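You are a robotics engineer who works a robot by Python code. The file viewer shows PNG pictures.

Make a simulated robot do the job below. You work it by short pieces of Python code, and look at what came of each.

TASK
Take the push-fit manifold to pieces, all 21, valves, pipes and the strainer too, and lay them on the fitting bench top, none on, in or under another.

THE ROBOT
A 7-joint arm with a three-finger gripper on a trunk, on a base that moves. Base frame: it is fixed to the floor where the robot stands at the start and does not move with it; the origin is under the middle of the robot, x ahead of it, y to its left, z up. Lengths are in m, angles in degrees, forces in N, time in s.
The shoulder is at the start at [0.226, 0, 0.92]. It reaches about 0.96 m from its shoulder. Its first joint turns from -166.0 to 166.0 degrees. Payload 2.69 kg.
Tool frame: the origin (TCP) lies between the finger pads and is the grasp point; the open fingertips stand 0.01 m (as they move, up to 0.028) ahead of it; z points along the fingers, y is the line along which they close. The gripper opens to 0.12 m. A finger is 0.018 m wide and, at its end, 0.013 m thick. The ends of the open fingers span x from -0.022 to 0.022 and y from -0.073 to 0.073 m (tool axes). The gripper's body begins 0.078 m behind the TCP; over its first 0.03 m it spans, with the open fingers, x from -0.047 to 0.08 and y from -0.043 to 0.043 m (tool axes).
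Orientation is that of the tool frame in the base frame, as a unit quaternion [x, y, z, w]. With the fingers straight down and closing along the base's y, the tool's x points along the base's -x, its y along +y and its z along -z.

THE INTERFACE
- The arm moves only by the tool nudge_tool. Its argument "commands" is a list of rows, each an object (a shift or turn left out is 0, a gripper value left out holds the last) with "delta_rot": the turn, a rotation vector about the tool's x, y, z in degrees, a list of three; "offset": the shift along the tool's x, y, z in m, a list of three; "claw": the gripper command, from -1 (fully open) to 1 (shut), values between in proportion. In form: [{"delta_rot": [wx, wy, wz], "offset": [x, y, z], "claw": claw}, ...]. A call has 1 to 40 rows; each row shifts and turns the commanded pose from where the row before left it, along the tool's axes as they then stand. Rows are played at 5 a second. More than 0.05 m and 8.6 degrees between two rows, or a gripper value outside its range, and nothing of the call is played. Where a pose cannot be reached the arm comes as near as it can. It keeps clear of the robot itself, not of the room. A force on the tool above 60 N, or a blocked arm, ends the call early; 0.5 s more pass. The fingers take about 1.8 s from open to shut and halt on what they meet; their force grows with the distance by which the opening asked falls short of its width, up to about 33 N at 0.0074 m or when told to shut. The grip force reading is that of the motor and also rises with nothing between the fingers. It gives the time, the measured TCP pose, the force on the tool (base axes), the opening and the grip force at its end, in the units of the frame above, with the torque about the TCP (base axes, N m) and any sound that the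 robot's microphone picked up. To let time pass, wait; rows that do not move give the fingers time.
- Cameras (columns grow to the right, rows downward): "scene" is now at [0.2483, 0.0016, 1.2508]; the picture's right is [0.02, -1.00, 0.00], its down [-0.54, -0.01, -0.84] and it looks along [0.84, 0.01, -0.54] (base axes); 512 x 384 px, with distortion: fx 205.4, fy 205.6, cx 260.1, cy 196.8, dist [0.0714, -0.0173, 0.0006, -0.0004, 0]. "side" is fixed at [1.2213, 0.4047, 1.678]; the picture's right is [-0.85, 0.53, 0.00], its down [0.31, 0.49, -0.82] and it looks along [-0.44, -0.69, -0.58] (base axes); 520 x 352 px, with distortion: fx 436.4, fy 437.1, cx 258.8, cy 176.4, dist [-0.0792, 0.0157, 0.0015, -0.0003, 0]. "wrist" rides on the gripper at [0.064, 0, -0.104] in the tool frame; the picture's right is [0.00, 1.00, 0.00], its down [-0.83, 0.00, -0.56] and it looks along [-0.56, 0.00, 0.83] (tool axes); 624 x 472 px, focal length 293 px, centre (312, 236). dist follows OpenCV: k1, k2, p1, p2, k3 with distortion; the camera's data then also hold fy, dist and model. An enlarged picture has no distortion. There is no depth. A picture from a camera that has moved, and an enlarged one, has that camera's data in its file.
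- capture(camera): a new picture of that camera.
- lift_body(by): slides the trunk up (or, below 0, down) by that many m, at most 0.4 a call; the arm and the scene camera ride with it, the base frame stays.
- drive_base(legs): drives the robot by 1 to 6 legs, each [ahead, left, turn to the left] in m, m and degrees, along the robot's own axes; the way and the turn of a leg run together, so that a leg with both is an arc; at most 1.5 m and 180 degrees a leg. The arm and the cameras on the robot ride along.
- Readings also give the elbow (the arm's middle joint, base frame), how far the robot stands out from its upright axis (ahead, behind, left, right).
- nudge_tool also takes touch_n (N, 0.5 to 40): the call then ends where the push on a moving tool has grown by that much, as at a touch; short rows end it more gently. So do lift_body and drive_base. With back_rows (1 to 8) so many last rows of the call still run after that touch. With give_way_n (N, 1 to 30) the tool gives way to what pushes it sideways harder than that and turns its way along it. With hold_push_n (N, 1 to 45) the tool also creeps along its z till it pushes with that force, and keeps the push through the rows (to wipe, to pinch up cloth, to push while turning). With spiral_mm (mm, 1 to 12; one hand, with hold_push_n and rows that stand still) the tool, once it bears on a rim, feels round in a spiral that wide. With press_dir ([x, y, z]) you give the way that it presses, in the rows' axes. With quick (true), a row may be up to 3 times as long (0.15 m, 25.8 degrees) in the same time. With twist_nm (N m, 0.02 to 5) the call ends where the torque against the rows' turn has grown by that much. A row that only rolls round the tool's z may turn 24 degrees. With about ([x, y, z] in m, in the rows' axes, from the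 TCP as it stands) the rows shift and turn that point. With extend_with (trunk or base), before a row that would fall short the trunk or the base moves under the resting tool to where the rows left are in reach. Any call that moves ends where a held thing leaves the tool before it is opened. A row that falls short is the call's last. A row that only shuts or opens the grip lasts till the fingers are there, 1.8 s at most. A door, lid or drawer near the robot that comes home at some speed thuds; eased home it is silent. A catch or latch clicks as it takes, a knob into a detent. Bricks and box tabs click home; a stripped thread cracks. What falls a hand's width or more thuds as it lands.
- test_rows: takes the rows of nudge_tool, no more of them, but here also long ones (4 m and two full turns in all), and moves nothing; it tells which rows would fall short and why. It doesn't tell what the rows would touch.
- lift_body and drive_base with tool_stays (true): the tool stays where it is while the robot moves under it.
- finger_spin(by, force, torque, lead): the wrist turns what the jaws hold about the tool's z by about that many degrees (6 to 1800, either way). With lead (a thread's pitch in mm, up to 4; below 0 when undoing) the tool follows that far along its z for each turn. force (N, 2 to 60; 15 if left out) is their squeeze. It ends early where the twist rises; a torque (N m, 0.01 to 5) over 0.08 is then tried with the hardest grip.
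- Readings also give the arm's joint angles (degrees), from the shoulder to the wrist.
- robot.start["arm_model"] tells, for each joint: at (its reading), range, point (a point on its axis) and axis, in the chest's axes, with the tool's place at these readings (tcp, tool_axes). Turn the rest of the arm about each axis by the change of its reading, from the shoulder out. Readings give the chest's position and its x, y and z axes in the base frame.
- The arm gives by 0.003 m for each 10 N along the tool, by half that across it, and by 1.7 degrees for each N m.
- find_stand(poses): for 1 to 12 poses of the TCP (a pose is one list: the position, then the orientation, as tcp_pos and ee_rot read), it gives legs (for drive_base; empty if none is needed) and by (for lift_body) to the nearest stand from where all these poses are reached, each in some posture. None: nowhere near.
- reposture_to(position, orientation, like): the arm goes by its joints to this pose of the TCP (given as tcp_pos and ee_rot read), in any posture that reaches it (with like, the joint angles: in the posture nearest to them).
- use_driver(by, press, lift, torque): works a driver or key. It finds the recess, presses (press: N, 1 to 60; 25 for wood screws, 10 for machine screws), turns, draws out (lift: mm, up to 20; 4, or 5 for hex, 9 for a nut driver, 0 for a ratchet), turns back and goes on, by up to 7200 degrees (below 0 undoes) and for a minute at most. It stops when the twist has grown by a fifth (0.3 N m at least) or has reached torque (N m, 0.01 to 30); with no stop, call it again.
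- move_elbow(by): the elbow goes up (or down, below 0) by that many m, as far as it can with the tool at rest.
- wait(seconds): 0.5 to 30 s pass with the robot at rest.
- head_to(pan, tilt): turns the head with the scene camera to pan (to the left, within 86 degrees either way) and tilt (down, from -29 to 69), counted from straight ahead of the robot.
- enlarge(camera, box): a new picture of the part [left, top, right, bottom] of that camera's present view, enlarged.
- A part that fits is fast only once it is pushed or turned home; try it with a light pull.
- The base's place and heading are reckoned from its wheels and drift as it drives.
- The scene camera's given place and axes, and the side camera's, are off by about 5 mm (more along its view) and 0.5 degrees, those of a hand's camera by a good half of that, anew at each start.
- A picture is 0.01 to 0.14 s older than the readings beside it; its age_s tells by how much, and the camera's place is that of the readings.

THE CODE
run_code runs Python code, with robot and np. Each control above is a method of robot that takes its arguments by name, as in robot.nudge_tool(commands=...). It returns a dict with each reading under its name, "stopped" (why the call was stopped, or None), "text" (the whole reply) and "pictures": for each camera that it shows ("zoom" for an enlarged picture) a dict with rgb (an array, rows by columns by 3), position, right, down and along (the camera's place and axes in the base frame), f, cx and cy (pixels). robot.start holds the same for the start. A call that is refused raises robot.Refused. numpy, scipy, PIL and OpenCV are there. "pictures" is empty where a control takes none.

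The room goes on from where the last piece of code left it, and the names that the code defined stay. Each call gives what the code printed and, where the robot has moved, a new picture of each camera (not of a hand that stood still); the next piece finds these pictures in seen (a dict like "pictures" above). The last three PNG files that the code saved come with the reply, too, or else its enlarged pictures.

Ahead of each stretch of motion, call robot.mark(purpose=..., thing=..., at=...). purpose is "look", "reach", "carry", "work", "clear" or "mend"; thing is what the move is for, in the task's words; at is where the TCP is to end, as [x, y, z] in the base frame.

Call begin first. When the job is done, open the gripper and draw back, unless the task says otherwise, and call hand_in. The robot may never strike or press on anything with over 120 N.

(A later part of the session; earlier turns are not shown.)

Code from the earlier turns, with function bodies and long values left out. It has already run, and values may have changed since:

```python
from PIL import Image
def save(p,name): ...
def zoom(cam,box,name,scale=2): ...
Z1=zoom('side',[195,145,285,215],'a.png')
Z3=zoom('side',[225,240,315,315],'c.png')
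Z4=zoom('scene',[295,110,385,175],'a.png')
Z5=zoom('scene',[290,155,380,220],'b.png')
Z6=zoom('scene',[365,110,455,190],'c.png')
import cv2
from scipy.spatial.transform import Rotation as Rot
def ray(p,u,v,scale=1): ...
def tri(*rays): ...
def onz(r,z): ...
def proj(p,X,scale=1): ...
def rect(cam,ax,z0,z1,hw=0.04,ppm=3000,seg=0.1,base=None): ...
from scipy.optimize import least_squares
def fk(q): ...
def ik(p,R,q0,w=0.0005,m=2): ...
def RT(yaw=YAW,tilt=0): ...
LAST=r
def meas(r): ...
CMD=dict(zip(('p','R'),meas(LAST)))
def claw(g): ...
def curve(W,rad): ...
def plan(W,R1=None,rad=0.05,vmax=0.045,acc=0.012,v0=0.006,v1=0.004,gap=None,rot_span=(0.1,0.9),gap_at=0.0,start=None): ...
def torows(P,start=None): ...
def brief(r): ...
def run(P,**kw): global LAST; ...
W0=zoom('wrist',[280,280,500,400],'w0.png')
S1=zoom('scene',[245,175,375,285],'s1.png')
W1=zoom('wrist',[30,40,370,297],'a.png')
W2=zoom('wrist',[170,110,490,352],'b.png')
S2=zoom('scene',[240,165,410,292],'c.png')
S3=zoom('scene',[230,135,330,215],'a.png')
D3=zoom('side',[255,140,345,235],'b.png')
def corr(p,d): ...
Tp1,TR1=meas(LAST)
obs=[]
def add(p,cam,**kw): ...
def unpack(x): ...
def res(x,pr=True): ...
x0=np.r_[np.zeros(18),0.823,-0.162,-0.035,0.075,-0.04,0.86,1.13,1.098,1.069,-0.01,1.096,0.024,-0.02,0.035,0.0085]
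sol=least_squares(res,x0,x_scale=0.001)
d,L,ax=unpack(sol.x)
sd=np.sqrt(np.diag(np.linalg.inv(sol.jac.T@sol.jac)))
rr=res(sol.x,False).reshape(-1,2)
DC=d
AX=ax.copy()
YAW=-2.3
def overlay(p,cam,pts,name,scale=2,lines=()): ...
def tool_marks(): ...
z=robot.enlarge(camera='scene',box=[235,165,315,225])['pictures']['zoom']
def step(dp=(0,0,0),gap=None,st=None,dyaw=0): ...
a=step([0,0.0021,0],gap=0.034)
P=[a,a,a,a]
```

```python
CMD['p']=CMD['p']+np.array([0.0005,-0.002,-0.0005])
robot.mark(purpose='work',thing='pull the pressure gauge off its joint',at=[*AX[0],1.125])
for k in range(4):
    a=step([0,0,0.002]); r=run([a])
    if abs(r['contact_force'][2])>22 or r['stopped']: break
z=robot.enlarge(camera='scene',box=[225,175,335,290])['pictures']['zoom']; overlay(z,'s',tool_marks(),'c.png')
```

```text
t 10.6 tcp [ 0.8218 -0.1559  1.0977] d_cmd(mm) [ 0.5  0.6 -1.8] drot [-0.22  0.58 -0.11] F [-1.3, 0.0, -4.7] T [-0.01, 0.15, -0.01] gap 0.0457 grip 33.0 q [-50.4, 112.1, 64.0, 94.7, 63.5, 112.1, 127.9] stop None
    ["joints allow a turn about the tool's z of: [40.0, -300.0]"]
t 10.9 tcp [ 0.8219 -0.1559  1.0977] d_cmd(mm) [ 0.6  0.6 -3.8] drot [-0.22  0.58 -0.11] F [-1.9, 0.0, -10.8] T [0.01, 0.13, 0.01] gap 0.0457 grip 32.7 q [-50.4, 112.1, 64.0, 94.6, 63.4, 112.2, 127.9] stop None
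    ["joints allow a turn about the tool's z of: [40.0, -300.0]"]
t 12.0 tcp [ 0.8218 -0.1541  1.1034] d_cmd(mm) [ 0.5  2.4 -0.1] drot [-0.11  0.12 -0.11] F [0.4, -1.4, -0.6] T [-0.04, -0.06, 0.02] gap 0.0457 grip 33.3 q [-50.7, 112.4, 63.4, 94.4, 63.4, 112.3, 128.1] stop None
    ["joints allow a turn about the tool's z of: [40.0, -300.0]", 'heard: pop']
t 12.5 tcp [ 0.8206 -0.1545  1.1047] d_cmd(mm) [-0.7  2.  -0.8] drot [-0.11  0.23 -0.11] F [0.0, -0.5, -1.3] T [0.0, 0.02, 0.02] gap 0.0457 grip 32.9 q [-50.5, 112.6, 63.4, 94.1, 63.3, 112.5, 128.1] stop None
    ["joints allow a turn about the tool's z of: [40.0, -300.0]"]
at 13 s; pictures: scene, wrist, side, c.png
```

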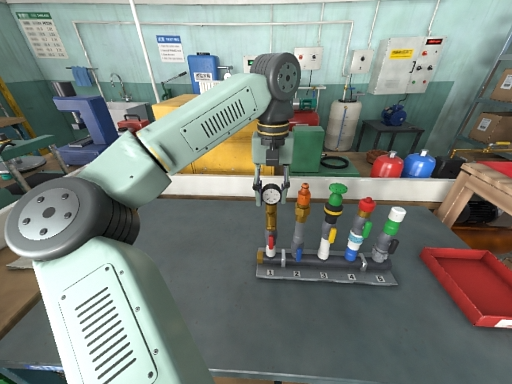

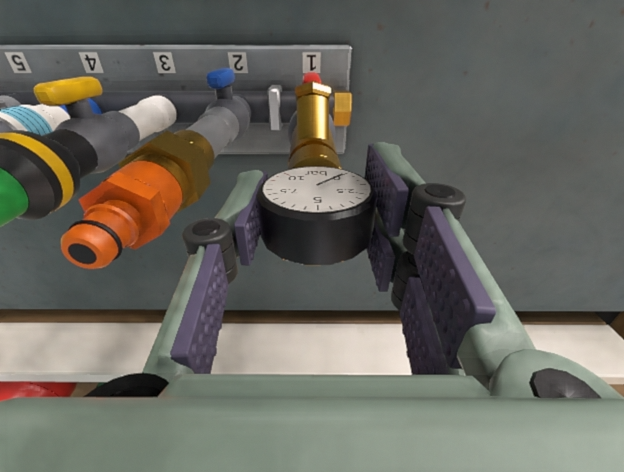

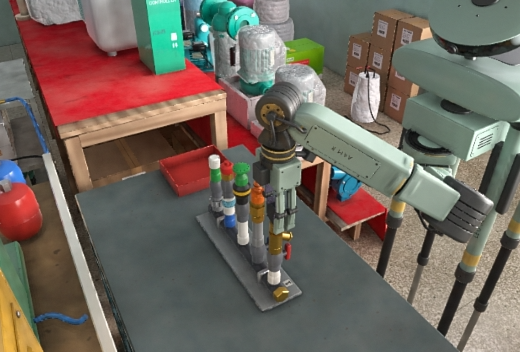

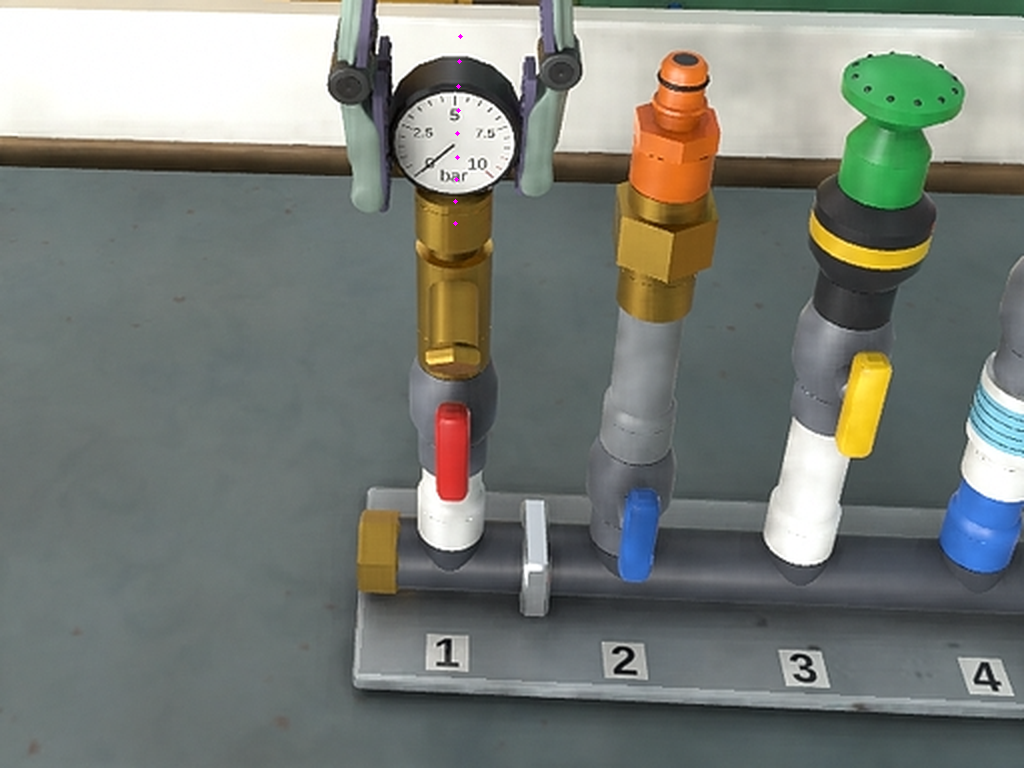

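```python
CMD['p']=CMD['p']+np.array([0,0.0015,0])
slot=np.array([0.90,0.155]); zp=0.848+0.054
robot.mark(purpose='carry',thing='pressure gauge',at=[*slot,zp])
p=CMD['p']
P=plan([[p[0],p[1],1.14],[p[0]+0.03,-0.04,1.125],[*slot,1.0],[*slot,zp+0.012]],R1=RT(20),rad=[0.014,0.08,0.07],rot_span=(0.15,0.85))
print(len(P),robot.test_rows(commands=torows(P))['text'])
r=run(P)
z=robot.enlarge(camera='side',box=[240,190,320,270])['pictures']['zoom']; overlay(z,'d',tool_marks(),'b.png')
```

```text
14 every row is in reach
t 15.7 tcp [0.8983 0.1556 0.9101] d_cmd(mm) [-1.7  0.6 -3.9] drot [-0.13  0.09 -0.19] F [-0.1, 0.0, -0.8] T [0.0, -0.02, -0.01] gap 0.0457 grip 33.1 q [-67.3, 98.3, 83.6, 75.1, 83.3, 98.3, 151.6] stop None
    ["joints allow a turn about the tool's z of: [20.0, -330.0]"]
at 16 s; pictures: scene, wrist, side, b.png
```

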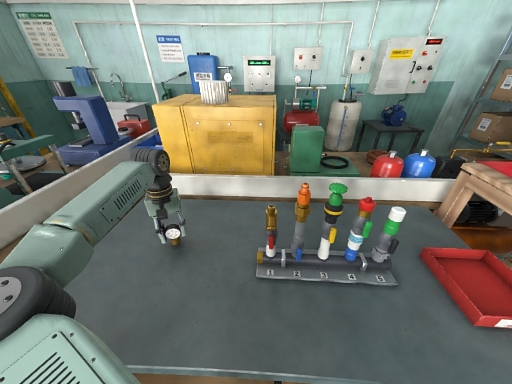

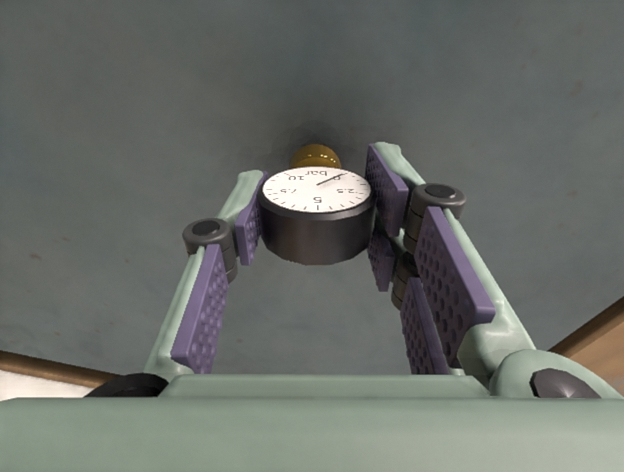

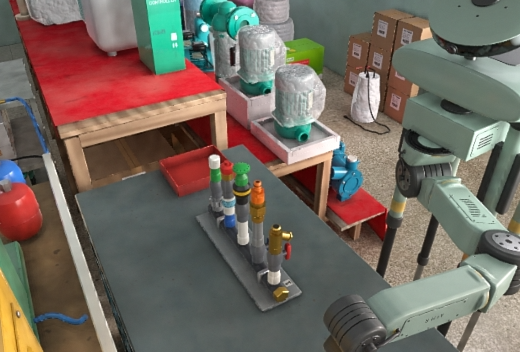

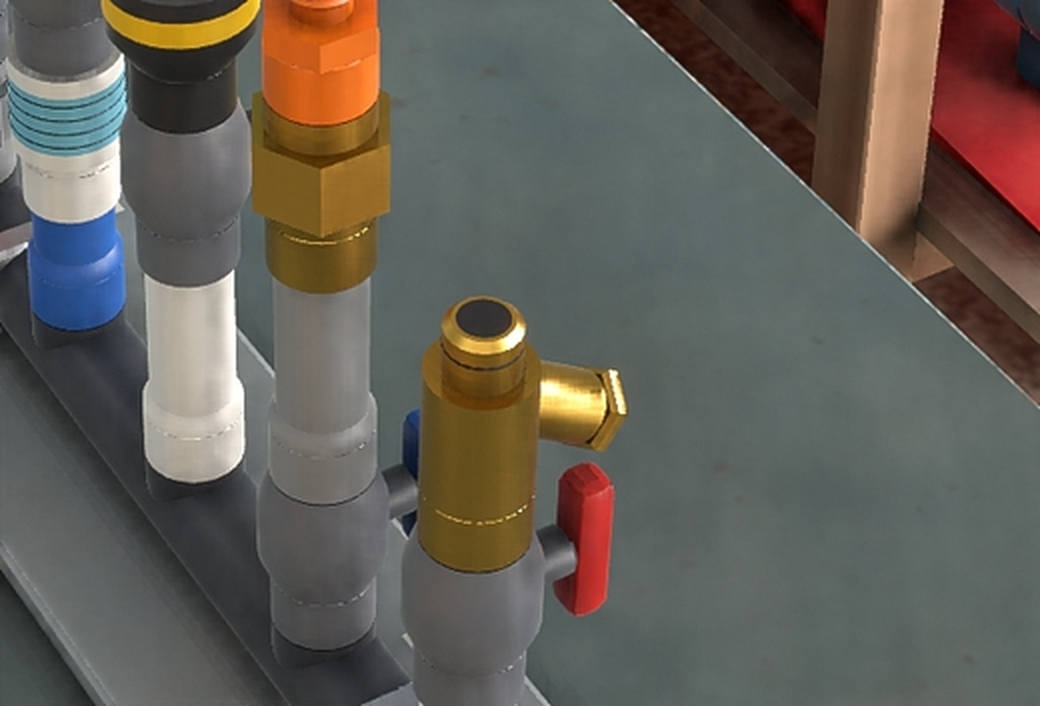

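```python
def descend(maxd=0.02,dz=0.002,tn=2.5):
    P=[step([0,0,-dz*(k+1)]) for k in range(int(round(maxd/dz)))]
    return run(P,touch_n=tn)
r=descend()
z=robot.enlarge(camera='scene',box=[140,205,210,257])['pictures']['zoom']; overlay(z,'s',tool_marks(),'c.png')
```

```text
t 18.0 tcp [0.8991 0.1536 0.9015] d_cmd(mm) [0. 0. 0.] drot [0. 0. 0.] F [0.9, 0.8, 0.9] T [0.0, 0.02, -0.01] gap 0.0457 grip 33.0 q [-67.5, 97.7, 84.1, 75.7, 83.8, 97.6, 151.4] stop stopped in row 9: the force on the tool changed by as much as was asked; the commanded pose now lies on the row's line, as far along as the tool got
    ["joints allow a turn about the tool's z of: [20.0, -330.0]", "stopped in row 9: the force on the tool changed by as much as was asked; the commanded pose now lies on the row's line, as far along as the tool got"]
at 18 s; pictures: scene, wrist, side, c.png
```

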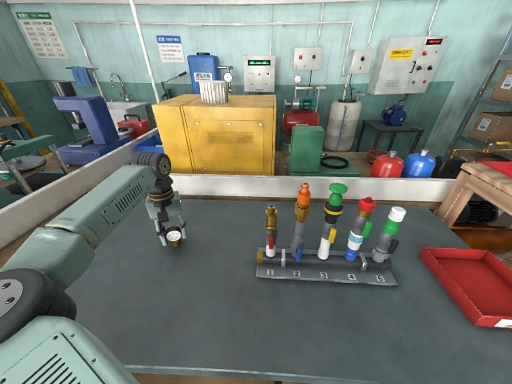

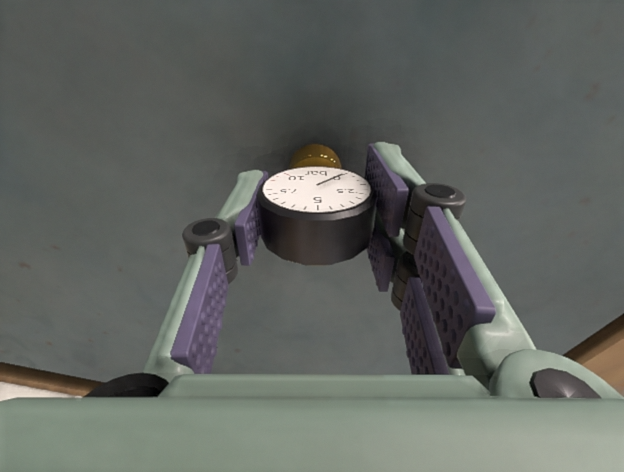

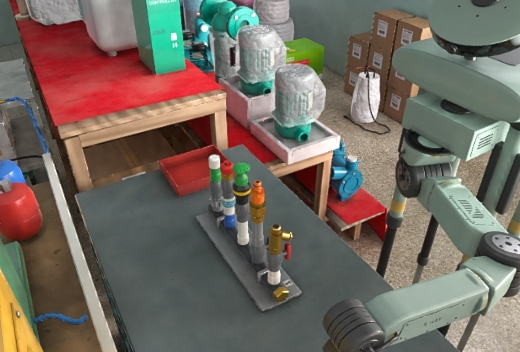

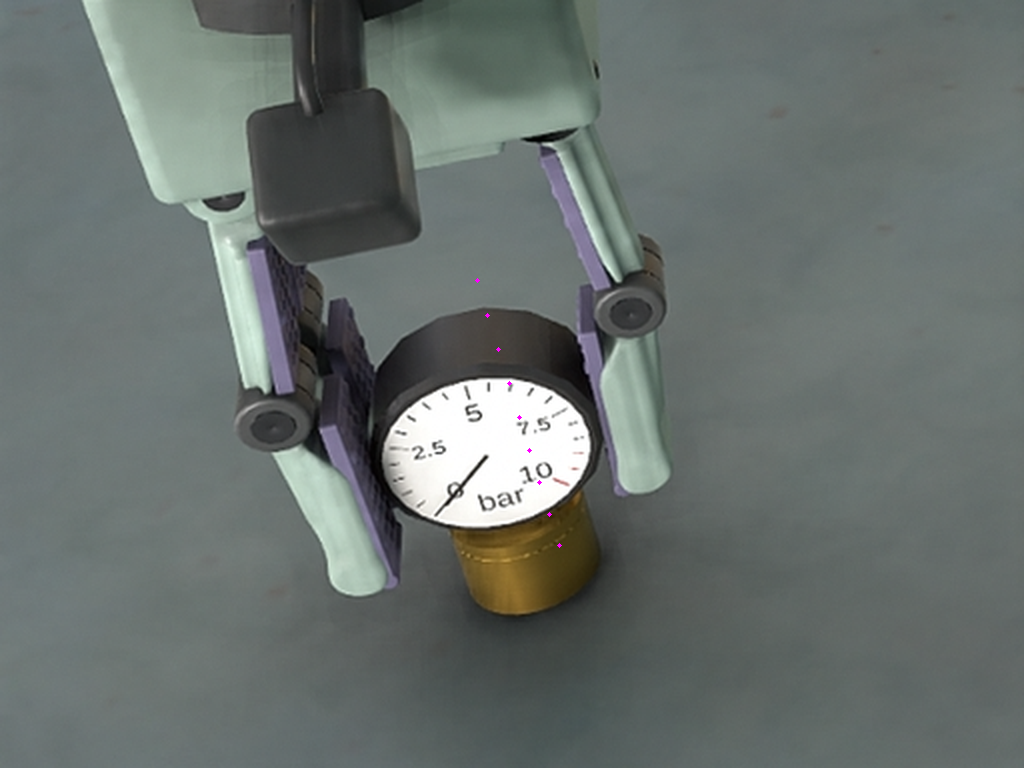

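```python
BZ=0.848
CMD['p']=np.array([0.90,0.155,0.9020]); CMD['R']=RT(20)
def run(P,**kw):
    global LAST
    p0=CMD['p'].copy()
    r=robot.nudge_tool(commands=torows(P),**kw); LAST=r
    if r['stopped']:
        m,_=meas(r); pts=[p0]+[q['p'] for q in P]; best=None
        for k in range(len(P)):
            a,b=pts[k],pts[k+1]; L2=max((b-a)@(b-a),1e-12); t=np.clip((m-a)@(b-a)/L2,0,1); c=a+t*(b-a); dd=np.linalg.norm(c-m)
            if best is None or dd<best[0]: best=(dd,c,k)
        CMD.update(P[best[2]]); CMD['p']=best[1]
    else: CMD.update(P[-1])
    brief(r); return r
def brief(r):
    p,R=meas(r)
    print('t',r['time_s'],'tcp',p,'d(mm)',np.round((p-CMD['p'])*1e3,1),'drot',np.round(np.degrees(Rot.from_matrix(R@CMD['R'].T).as_rotvec()),2),'F',r['contact_force'],'T',r['torque'],'gap',r['finger_gap'],'grip',r['grip_force'],'q7',r['joint angles'][6],'elbow',r['elbow'],'STOP '+r['stopped'][:70] if r['stopped'] else '')
    extra=[l for l in r['text'].split('\n') if l.split(':')[0] not in robot.start and not l.startswith(('joints allow','stopped in'))]
    if extra: print('   ',extra)
def release(gap,thing,rise):
    robot.mark(purpose='clear',thing=thing,at=list(CMD['p']+[0,0,rise]))
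    a=step(gap=gap); return run([a,a])
release(0.064,'pressure gauge',0.06)
robot.mark(purpose='reach',thing='orange hose connector',at=[*AX[1],1.110])
p=CMD['p']
P=plan([[p[0],p[1],1.0],[0.76,-0.10,1.14],[0.755,AX[1][1]+0.002,1.142],[*AX[1],1.135],[*AX[1],1.110]],R1=RT(YAW),rad=[0.045,0.1,0.04,0.02],gap=0.052,gap_at=0.4,rot_span=(0.15,0.75))
print(len(P),robot.test_rows(commands=torows(P))['text'])
for q in P: print(q['p'])
```

```text
t 19.4 tcp [0.8986 0.1538 0.9011] d(mm) [-1.4 -1.2 -0.9] drot [-0.13  0.09 -0.19] F [-0.9, 0.4, -0.2] T [0.04, 0.02, 0.01] gap 0.0633 grip 0.1 q7 151.2 elbow [0.5428, 0.1742, 1.0828] 
    ['mean force: [-0.05, -0.03, 0.04]']
17 every row is in reach
[0.9    0.155  0.9134]
[0.9    0.155  0.9359]
[0.8994 0.154  0.9696]
[0.8899 0.1367 1.0065]
[0.8719 0.1038 1.0281]
[0.8531 0.0695 1.0469]
[0.8343 0.0352 1.0657]
[0.8154 0.001  1.0846]
[ 0.7967 -0.0335  1.1032]
[ 0.7799 -0.0699  1.1199]
[ 0.7665 -0.109   1.133 ]
[ 0.7585 -0.1509  1.1403]
[ 0.7565 -0.1943  1.1414]
[ 0.7747 -0.2287  1.1398]
[ 0.8059 -0.2315  1.1352]
[ 0.8174 -0.2318  1.1194]
[ 0.8177 -0.2318  1.11  ]
at 19 s; pictures: scene, wrist, side
```

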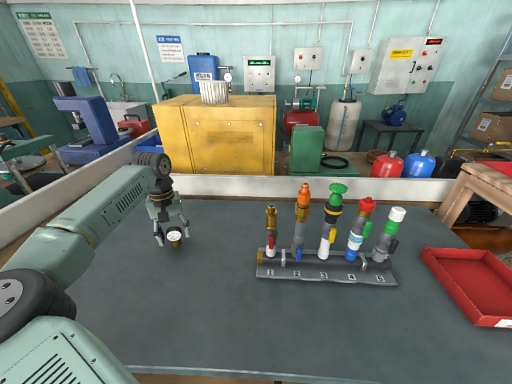

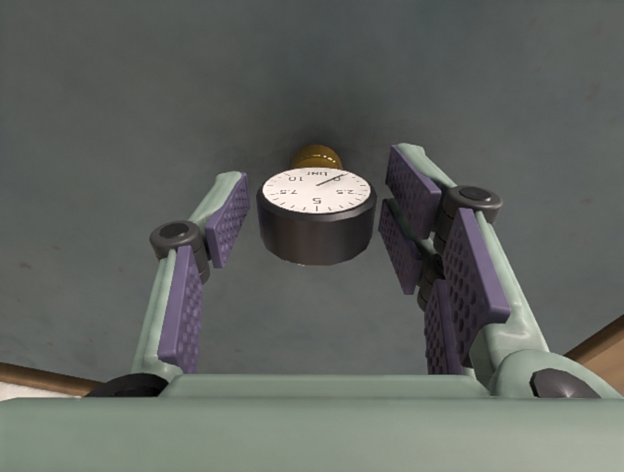

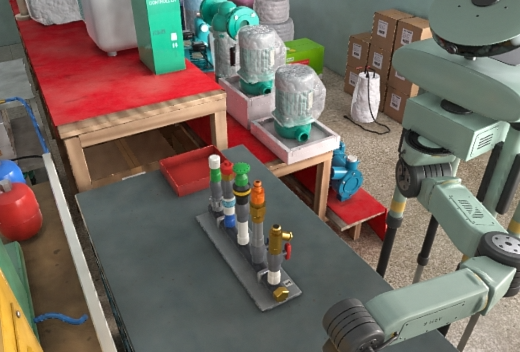

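```python
def plan(W,R1=None,rad=0.05,vmax=0.046,acc=0.012,dec=0.005,v0=0.006,v1=0.004,gap=None,rot_span=(0.1,0.9),gap_at=0.0,start=None):
    st=start or CMD
    pts,s=curve([st['p']]+list(W),rad); L=s[-1]
    ss=np.linspace(0,L,800); v=np.minimum(vmax,np.minimum(np.sqrt(v0**2+2*acc*ss),np.sqrt(v1**2+2*dec*(L-ss))))
    t=np.r_[0,np.cumsum(np.diff(ss)/(0.5*(v[1:]+v[:-1])))]
    R0=st['R']; R1=R0 if R1 is None else R1
    dv=Rot.from_matrix(R0.T@R1).as_rotvec(); n=int(np.ceil(t[-1]))
    while True:
        sk=np.interp(np.arange(1,n+1)*t[-1]/n,t,ss)
        u=np.clip((sk/L-rot_span[0])/(rot_span[1]-rot_span[0]),0,1); u=u*u*(3-2*u)
        if np.max(np.diff(np.r_[0,u]))*np.degrees(np.linalg.norm(dv))<8.3: break
        n+=1
    return [dict(p=np.array([np.interp(sk[k],s,pts[:,j]) for j in range(3)]),R=R0@Rot.from_rotvec(dv*u[k]).as_matrix(),claw=(claw(gap) if gap is not None and sk[k]/L>=gap_at else st['claw'])) for k in range(n)]
p=CMD['p']
P=plan([[p[0],p[1],1.0],[0.76,-0.10,1.14],[0.755,AX[1][1]+0.002,1.142],[*AX[1],1.135],[*AX[1],1.110]],R1=RT(YAW),rad=[0.045,0.1,0.04,0.02],gap=0.052,gap_at=0.4,rot_span=(0.15,0.75),dec=0.004)
r=run(P)
def look(side=False):
    z=robot.enlarge(camera='wrist',box=[170,90,490,332])['pictures']['zoom']; overlay(z,'w',tool_marks(),'a.png',scale=1)
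    p,_=meas(LAST)
    for cam,k,nm in(('scene','s','b.png'),('side','d','c.png'))[:2 if side else 1]:
        base=robot.capture(camera=cam)['pictures'][cam]; u,v=proj(base,p+[0,0,-0.025])[0]; hh,ww=base['rgb'].shape[:2]
        if not(45<u<ww-45 and 34<v<hh-34): continue
        z=robot.enlarge(camera=cam,box=[int(u-45),int(v-34),int(u+45),int(v+34)])['pictures']['zoom']; overlay(z,k,tool_marks(),nm,scale=1)
look(True)
```

```text
t 23.9 tcp [ 0.8171 -0.2329  1.1086] d(mm) [-0.6 -1.1 -1.4] drot [-0.   -0.11  0.01] F [0.5, 0.8, -0.5] T [0.0, 0.0, -0.02] gap 0.0515 grip 0.1 q7 122.3 elbow [0.6215, 0.0463, 1.2195]
at 24 s; pictures: scene, wrist, side, a.png, b.png, c.png
```

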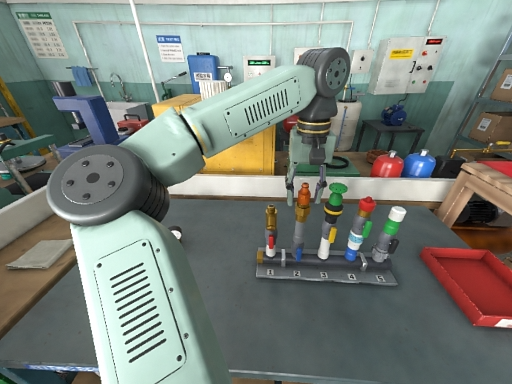

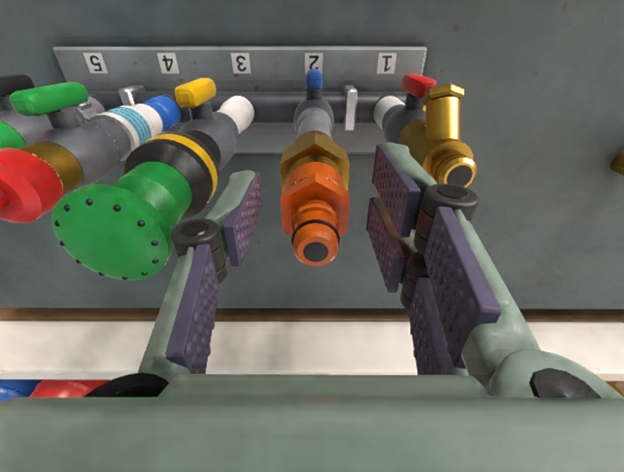

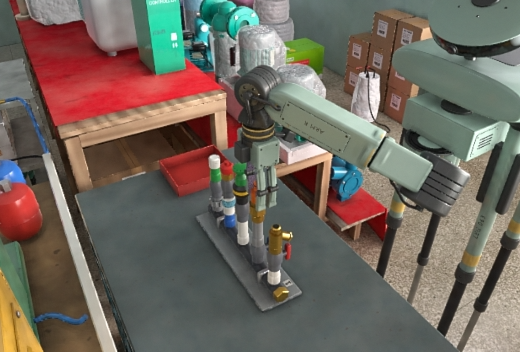

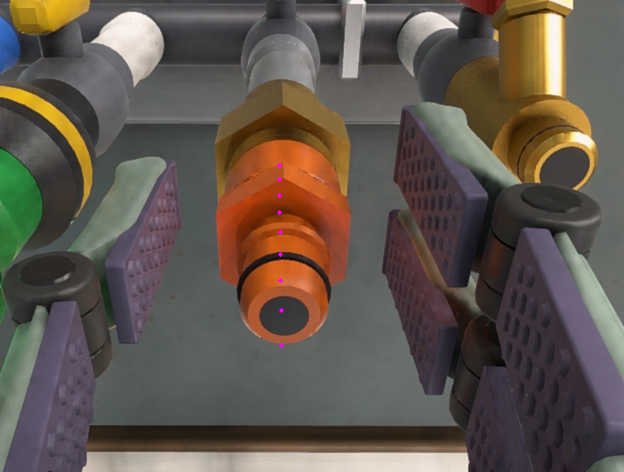

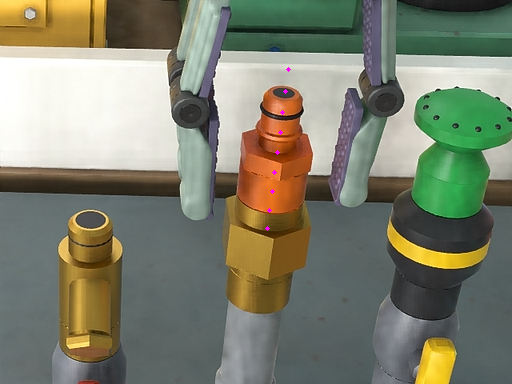

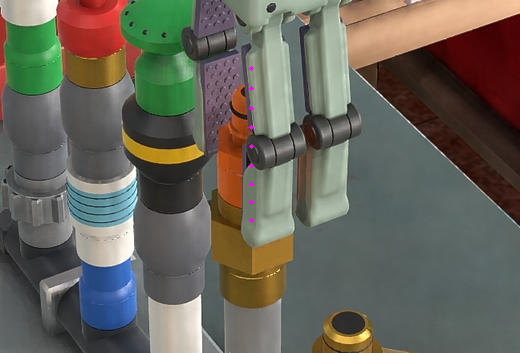

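```python
HELD={}
def grip(i,width,thing,dx=0,dy=None):
    m,_=meas(LAST)
    if dy is None: dy=float(np.clip(0.7*(AX[i][1]-m[1]),-0.003,0.003))
    a=step([dx,dy,0],gap=max(width-0.011,0.0)); r=run([a,a,a,a]); HELD['z0']=meas(r)[0][2]; return r
def pull(thing,h=0.024):
    robot.mark(purpose='work',thing='pull the %s off its joint'%thing,at=list(CMD['p']+[0,0,h]))
    dz=[0.002,0.004,0.006,0.008,0.011,0.015,0.020,h]
    return run([step([0,0,d]) for d in dz])
def stackview(i,name='b.png',cam='scene'):
    base=robot.capture(camera=cam)['pictures'][cam]; uv=proj(base,[[*AX[i],0.86],[*AX[i],1.16]]); c=uv.mean(0); h=abs(uv[0,1]-uv[1,1])/2+4
    z=robot.enlarge(camera=cam,box=[int(c[0]-h*4/3),int(c[1]-h),int(c[0]+h*4/3),int(c[1]+h)])['pictures']['zoom']
    Image.fromarray(z['rgb']).resize((768,int(768*z['rgb'].shape[0]/z['rgb'].shape[1])),Image.LANCZOS).save(name)
r=grip(1,0.029,'orange hose connector')
if abs(r['contact_force'][1])<6 and 0.024<r['finger_gap']<0.034: r=pull('orange hose connector')
stackview(1)
```

```text
t 25.4 tcp [ 0.8152 -0.2331  1.1092] d(mm) [-2.5 -2.  -0.8] drot [-0.   -0.11  0.01] F [-0.3, -0.5, -0.5] T [-0.01, 0.02, 0.03] gap 0.0284 grip 31.0 q7 122.3 elbow [0.6238, 0.0485, 1.2207] 
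    ['mean force: [0.21, -0.24, -0.04]']
t 27.5 tcp [ 0.8167 -0.2332  1.1338] d(mm) [-1.  -2.1 -0.2] drot [-0.12 -0.11 -0.11] F [-0.3, 0.2, -0.1] T [-0.03, -0.01, 0.01] gap 0.0284 grip 30.9 q7 123.4 elbow [0.6211, 0.0376, 1.2308] 
    ['heard: pop']
at 27 s; pictures: scene, wrist, side, b.png
```

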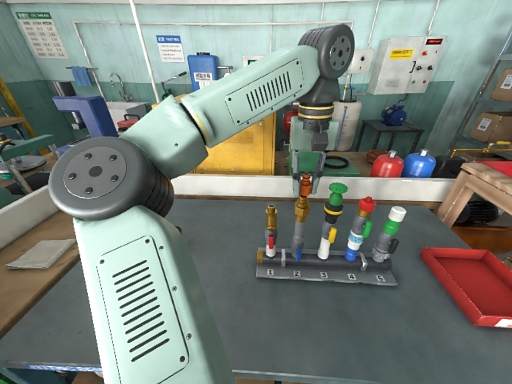

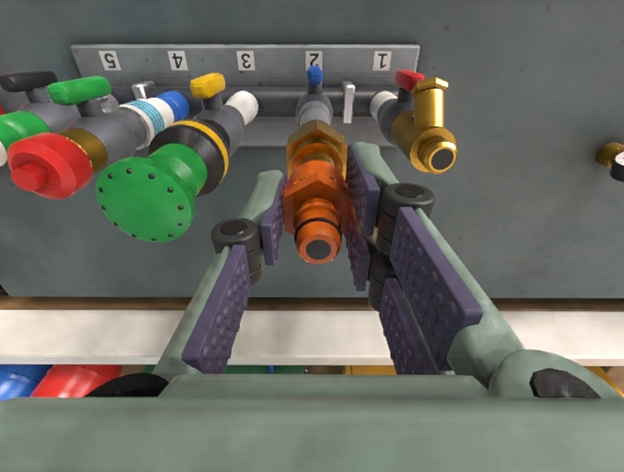

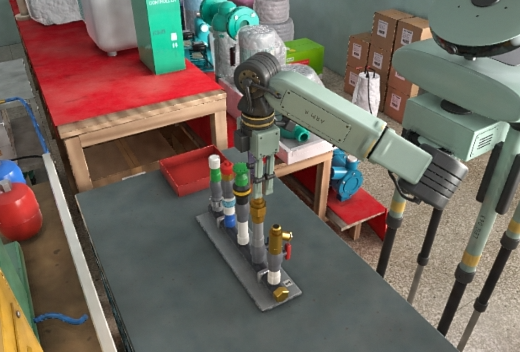

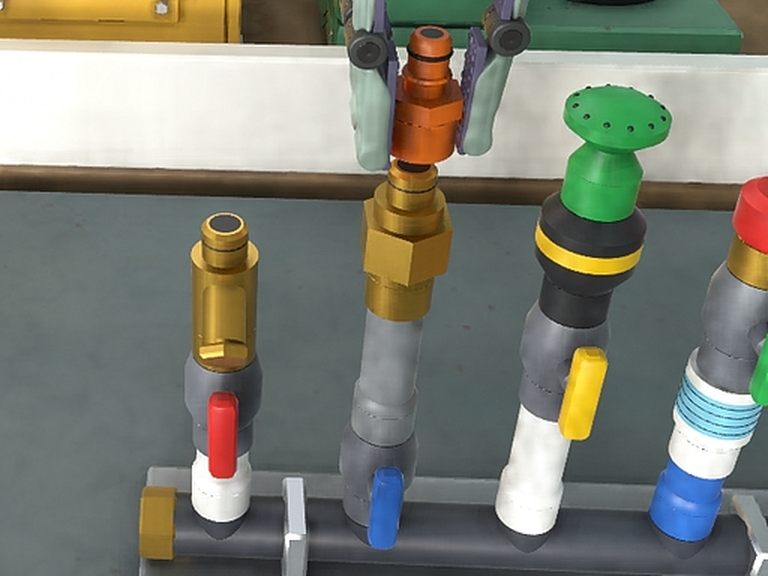

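```python
PLACED={'gauge':(0.90,0.155)}
def place(thing,slot,yaw,bottom,via,rad,above=0.009,rot_span=(0.15,0.85)):
    zp=BZ+HELD['z0']-bottom
    robot.mark(purpose='carry',thing=thing,at=[*slot,zp])
    P=plan(list(via)+[[*slot,zp+above]],R1=RT(yaw),rad=rad,rot_span=rot_span,dec=0.008,v1=0.003)
    t=robot.test_rows(commands=torows(P))['text']
    if 'every row' not in t: raise RuntimeError(t)
    r=run(P)
    if r['stopped']: raise RuntimeError('stopped')
    r=descend(maxd=0.018)
    if not r['stopped']: raise RuntimeError('no touch')
    e=meas(r)[0][2]-zp; print('touch height error mm',round(e*1e3,1))
    if abs(e)>0.005: raise RuntimeError('touch at unexpected height')
    PLACED[thing]=tuple(slot); return r
def reach(thing,i,z,via,rad,gap,rot_span=(0.15,0.75),gap_at=0.4):
    robot.mark(purpose='reach',thing=thing,at=[*AX[i],z])
    P=plan(list(via)+[[*AX[i],z]],R1=RT(YAW),rad=rad,gap=gap,gap_at=gap_at,rot_span=rot_span,dec=0.004)
    t=robot.test_rows(commands=torows(P))['text']
    if 'every row' not in t: raise RuntimeError(t)
    r=run(P)
    if r['stopped']: raise RuntimeError('stopped')
    return r
p=CMD['p']; slot=(0.805,0.155)
place('orange hose connector',slot,20,1.077,[[p[0],p[1],1.143],[0.81,-0.08,1.135],[*slot,0.99]],[0.009,0.08,0.07])
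release(0.048,'orange hose connector',0.06)
p=CMD['p']
reach('green sprinkler head',2,1.121,[[p[0],p[1],0.98],[0.755,-0.12,1.14],[0.745,AX[2][1]+0.003,1.142],[*AX[2],1.138]],[0.045,0.1,0.04,0.017],0.06)
look(True)
```

```text
t 31.2 tcp [0.804  0.1526 0.8872] d(mm) [-1.  -2.4 -2. ] drot [-0.31  0.41 -0.08] F [-0.4, 0.5, -0.5] T [-0.01, -0.01, -0.03] gap 0.0284 grip 31.2 q7 145.6 elbow [0.4515, 0.2098, 1.0827] 
t 32.8 tcp [0.8039 0.1536 0.881 ] d(mm) [-1.1 -1.4  0. ] drot [-0.31  0.41 -0.08] F [0.0, 0.4, -0.1] T [0.01, 0.0, -0.01] gap 0.0284 grip 31.0 q7 145.6 elbow [0.4494, 0.2121, 1.0768] STOP stopped in row 6: the force on the tool changed by as much as was aske
touch height error mm 0.8
t 33.8 tcp [0.8039 0.1535 0.881 ] d(mm) [-1.1 -1.5  0. ] drot [-0.31  0.41 -0.08] F [0.8, -0.2, -0.2] T [0.02, 0.01, -0.03] gap 0.0481 grip 0.2 q7 145.6 elbow [0.4494, 0.2121, 1.0768] 
    ['mean force: [0.07, -0.05, 0.07]']
t 38.3 tcp [ 0.8136 -0.3078  1.1225] d(mm) [-0.9 -0.7  1.5] drot [-0.23  0.    0.12] F [0.4, 0.0, -0.3] T [0.0, 0.02, -0.01] gap 0.0598 grip 0.0 q7 115.2 elbow [0.6552, -0.0127, 1.2231]
at 38 s; pictures: scene, wrist, side, a.png, b.png, c.png
```

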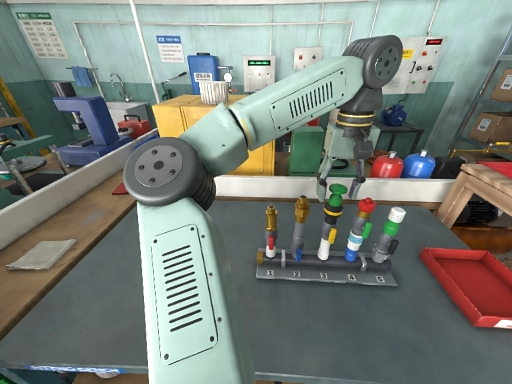

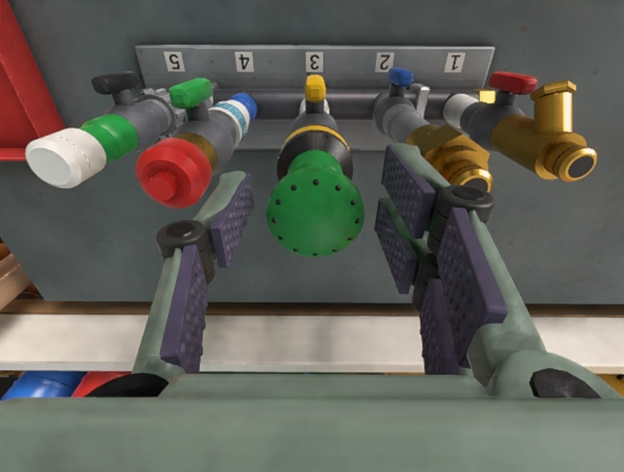

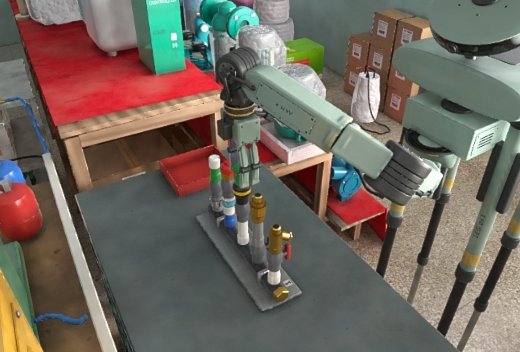

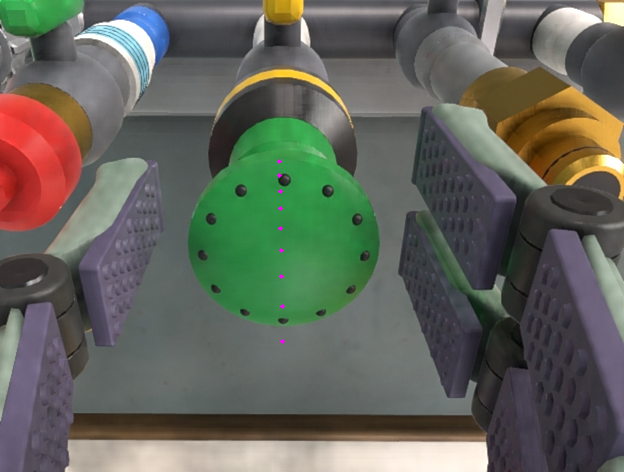

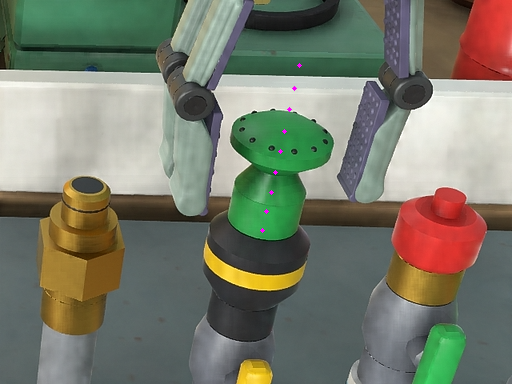

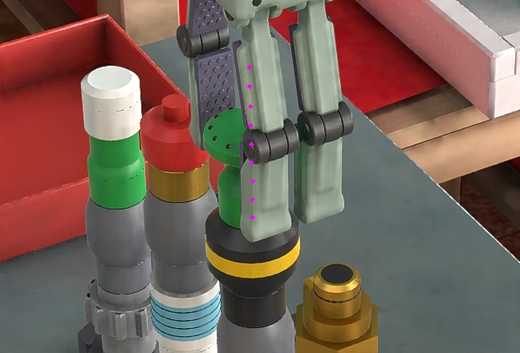

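```python
r=grip(2,0.039,'green sprinkler head')
if abs(r['contact_force'][1])<6 and 0.034<r['finger_gap']<0.043: r=pull('green sprinkler head')
stackview(2)
```

```text
t 39.9 tcp [ 0.8134 -0.3078  1.1221] d(mm) [-1.1 -1.3  1.1] drot [-0.23  0.    0.12] F [0.2, 0.3, 0.1] T [0.01, 0.04, 0.04] gap 0.0379 grip 28.7 q7 115.2 elbow [0.6539, -0.0105, 1.2239] 
    ['mean force: [-0.06, -0.23, 0.43]']
t 41.9 tcp [ 0.8127 -0.3069  1.1454] d(mm) [-1.8 -0.4  0.4] drot [-0.23  0.    0.12] F [-0.2, -0.4, -0.1] T [0.01, 0.0, -0.01] gap 0.0379 grip 29.0 q7 116.2 elbow [0.6514, -0.0195, 1.2293] 
    ['heard: pop']
at 42 s; pictures: scene, wrist, side, b.png
```

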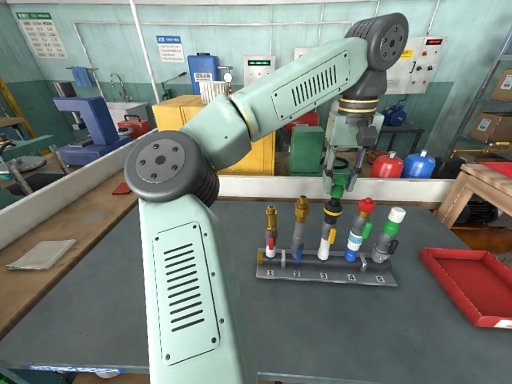

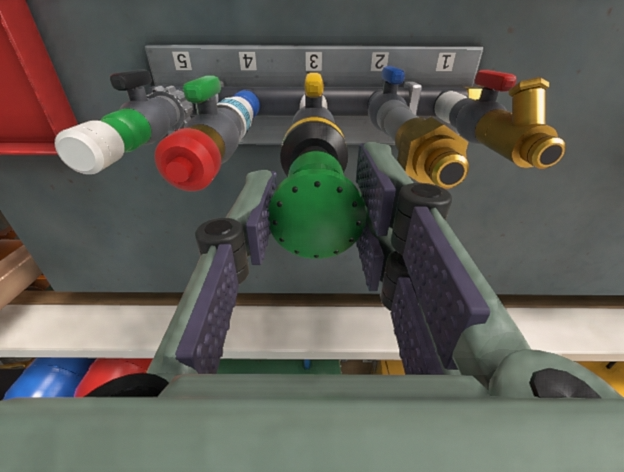

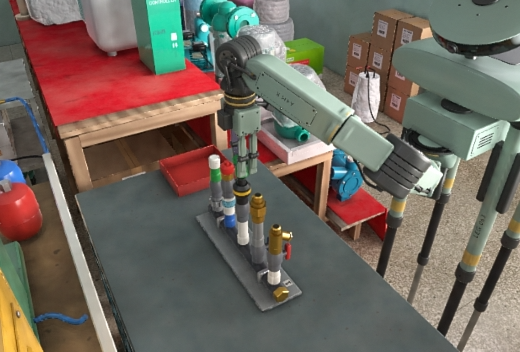

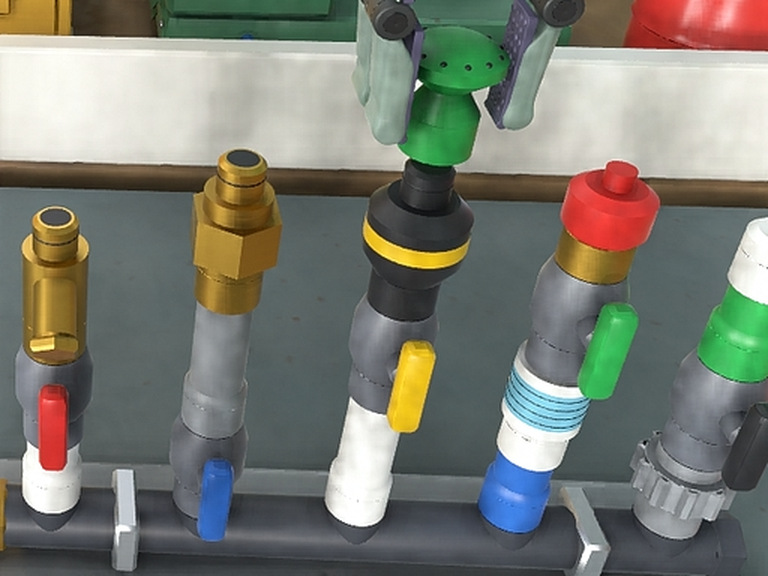

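```python
p=CMD['p']; slot=(0.71,0.155)
place('green sprinkler head',slot,20,1.077,[[p[0],p[1],1.151],[0.755,-0.24,1.15],[0.735,-0.05,1.11],[*slot,1.0]],[0.005,0.04,0.08,0.07])
release(0.056,'green sprinkler head',0.06)
p=CMD['p']
reach('red air vent',3,1.083,[[p[0],p[1],0.99],[0.74,-0.12,1.13],[0.765,-0.33,1.142],[*AX[3],1.138]],[0.045,0.1,0.05,0.03],0.052)
look()
```

```text
t 45.9 tcp [0.7083 0.1544 0.9007] d(mm) [-1.7 -0.6 -1.4] drot [-0.29  0.3   0.04] F [0.3, -0.4, 0.0] T [0.0, -0.01, 0.03] gap 0.0379 grip 29.7 q7 144.3 elbow [0.3563, 0.2191, 1.082] 
t 47.8 tcp [0.7083 0.1544 0.8932] d(mm) [-1.7 -0.6  0. ] drot [-0.15  0.21 -0.08] F [-0.5, 0.0, 0.9] T [0.0, -0.02, 0.02] gap 0.0379 grip 28.5 q7 144.3 elbow [0.3601, 0.2193, 1.0788] STOP stopped in row 7: the force on the tool changed by as much as was aske
touch height error mm 0.1
t 48.8 tcp [0.7083 0.1544 0.8932] d(mm) [-1.7 -0.6  0. ] drot [-0.15  0.21 -0.08] F [0.0, 0.1, -0.4] T [0.03, 0.02, 0.04] gap 0.0561 grip 0.1 q7 144.3 elbow [0.3601, 0.2193, 1.0788] 
    ['mean force: [0.17, 0.06, 0.11]']
t 53.6 tcp [ 0.8095 -0.3828  1.0845] d(mm) [-1.9 -0.5  1.5] drot [-0.   -0.23 -0.11] F [-0.5, -0.4, 0.0] T [0.06, -0.01, 0.01] gap 0.0522 grip 0.0 q7 109.0 elbow [0.6823, -0.0621, 1.2116]
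at 54 s; pictures: scene, wrist, side, a.png, b.png
```

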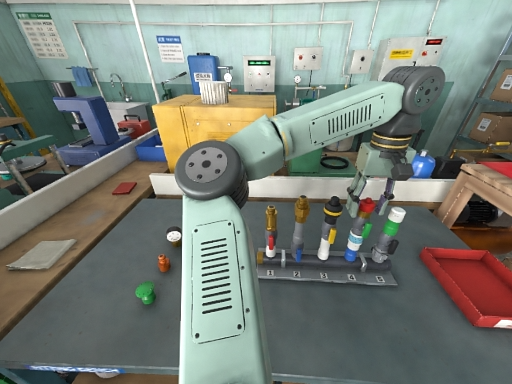

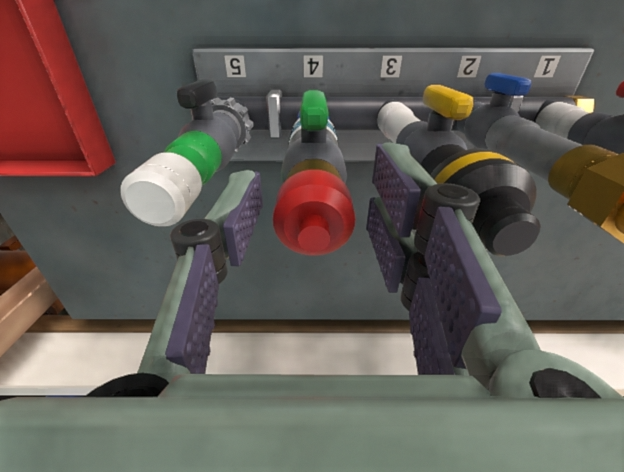

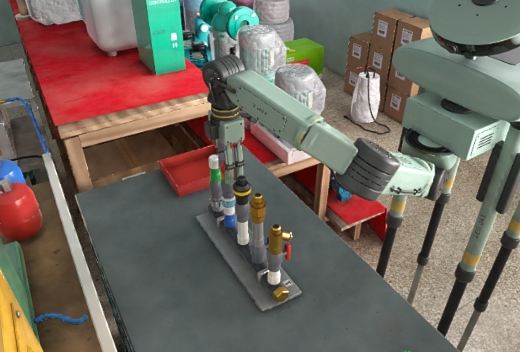

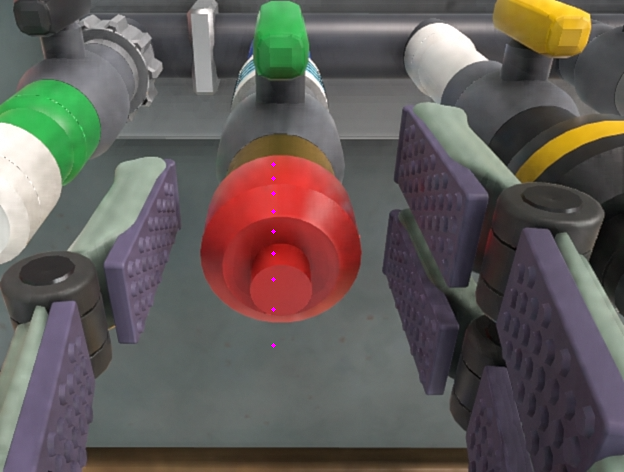

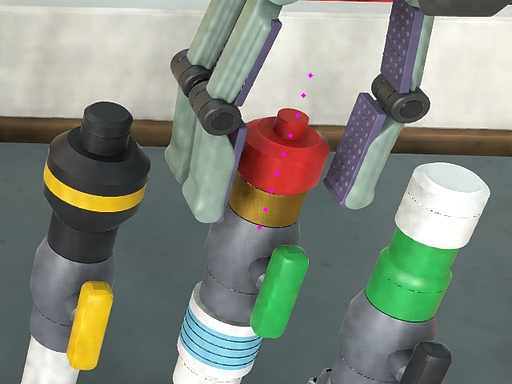

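```python
def tool_from_cam(z):
    Bt=np.array([[0,1,0],[-0.83,0,-0.56],[-0.56,0,0.83]]).T
    Bt=Rot.from_matrix(TR1.T@np.array([W2['right'],W2['down'],W2['along']]).T).as_matrix()
    R=np.array([z['right'],z['down'],z['along']]).T@Bt.T
    off=TR1.T@(np.array(W2['position'])-Tp1)
    return np.array(z['position'])-R@off,R
def look(side=False):
    z=robot.enlarge(camera='wrist',box=[170,90,490,332])['pictures']['zoom']; p,R=tool_from_cam(z)
    overlay(z,'w',[p+R@np.array([0,0,t]) for t in np.arange(-0.03,0.06,0.01)],'a.png',scale=1)
    for cam,k,nm in(('scene','s','b.png'),('side','d','c.png'))[:2 if side else 1]:
        base=robot.capture(camera=cam)['pictures'][cam]; u,v=proj(base,p+[0,0,-0.025])[0]; hh,ww=base['rgb'].shape[:2]
        if not(45<u<ww-45 and 34<v<hh-34): continue
        z=robot.enlarge(camera=cam,box=[int(u-45),int(v-34),int(u+45),int(v+34)])['pictures']['zoom']; Image.fromarray(z['rgb']).save(nm)
r=grip(3,0.033,'red air vent',dy=0)
if abs(r['contact_force'][1])<6 and 0.029<r['finger_gap']<0.037: r=pull('red air vent')
stackview(3)
```

```text
t 55.1 tcp [ 0.8096 -0.3829  1.0845] d(mm) [-1.8 -0.6  1.5] drot [-0.   -0.23 -0.11] F [-0.1, -0.3, 0.3] T [-0.01, -0.02, 0.01] gap 0.0329 grip 31.7 q7 109.0 elbow [0.6823, -0.0621, 1.2116] 
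    ['mean force: [0.05, -0.38, 0.01]']
t 57.1 tcp [ 0.8107 -0.3836  1.1071] d(mm) [-0.7 -1.3  0.1] drot [-0.   -0.11 -0.11] F [0.5, 0.0, 0.5] T [0.01, 0.01, 0.03] gap 0.0329 grip 31.9 q7 110.3 elbow [0.6767, -0.0694, 1.2185] 
    ['heard: pop']
at 57 s; pictures: scene, wrist, side, b.png
```

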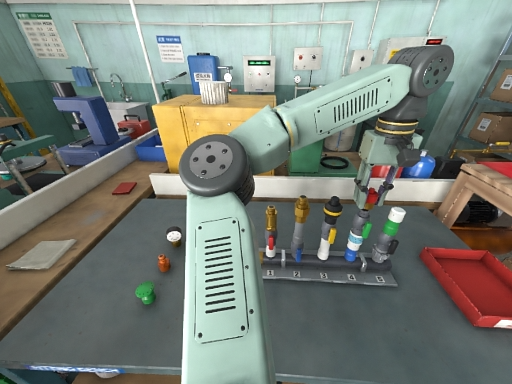

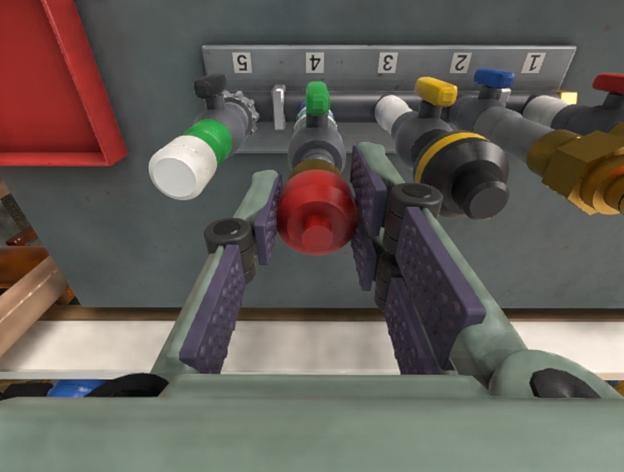

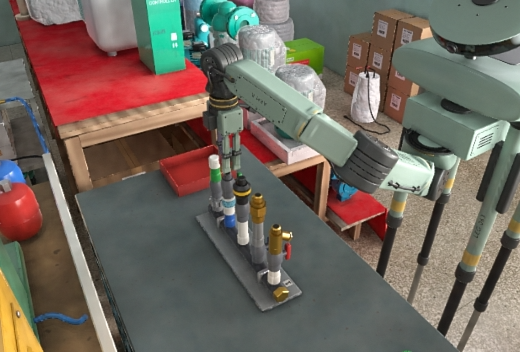

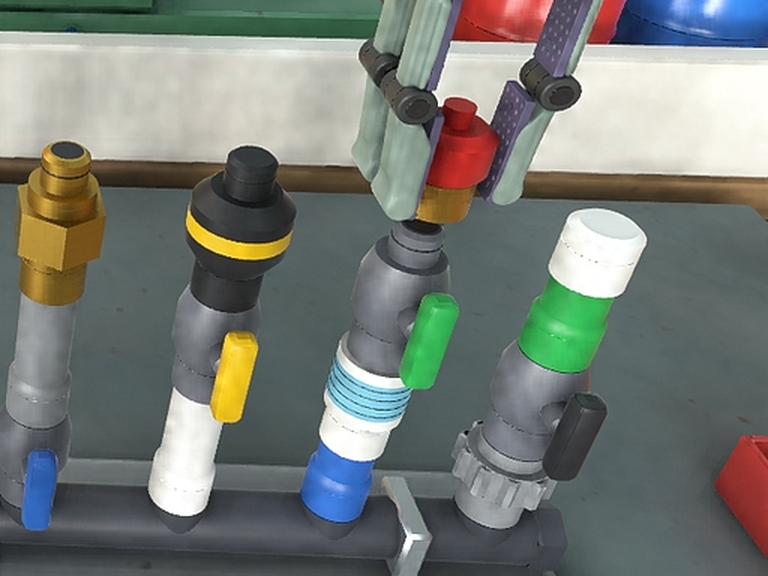

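```python
p=CMD['p']; slot=(0.90,0.06)
place('red air vent',slot,10,1.046,[[p[0],p[1],1.149],[0.835,-0.17,1.149],[*slot,1.0]],[0.022,0.07,0.07])
release(0.052,'red air vent',0.06)
p=CMD['p']
reach('white end cap',4,1.070,[[p[0],p[1],0.99],[0.835,-0.13,1.14],[0.815,-0.35,1.14],[*AX[4],1.125]],[0.045,0.06,0.05,0.03],0.05)
look()
```

```text
t 61.1 tcp [0.9014 0.0576 0.8965] d(mm) [ 1.4 -2.4  1. ] drot [-0.21 -0.25 -0.13] F [0.5, -0.8, -0.9] T [0.0, -0.02, 0.02] gap 0.0329 grip 31.8 q7 147.0 elbow [0.5607, 0.1658, 1.083] 
t 63.0 tcp [0.8984 0.0583 0.8869] d(mm) [-1.6 -1.7  0. ] drot [-0.21 -0.25 -0.13] F [-0.6, 0.1, 0.0] T [0.04, 0.05, 0.01] gap 0.0329 grip 31.5 q7 146.7 elbow [0.5568, 0.1696, 1.0771] STOP stopped in row 7: the force on the tool changed by as much as was aske
touch height error mm 0.4
t 64.0 tcp [0.8994 0.0577 0.8869] d(mm) [-0.6 -2.3  0. ] drot [-0.21 -0.25 -0.13] F [0.1, -0.5, -0.5] T [0.01, 0.01, 0.0] gap 0.0518 grip 0.0 q7 146.6 elbow [0.5568, 0.1696, 1.0771] 
    ['mean force: [0.1, 0.16, 0.09]']
t 68.9 tcp [ 0.8072 -0.458   1.0713] d(mm) [-1.1 -0.5  1.3] drot [-0.34  0.12  0.12] F [-0.3, 0.1, 0.6] T [0.04, 0.03, 0.02] gap 0.0495 grip 0.0 q7 106.3 elbow [0.6889, -0.127, 1.2085]
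at 69 s; pictures: scene, wrist, side, a.png, b.png
```

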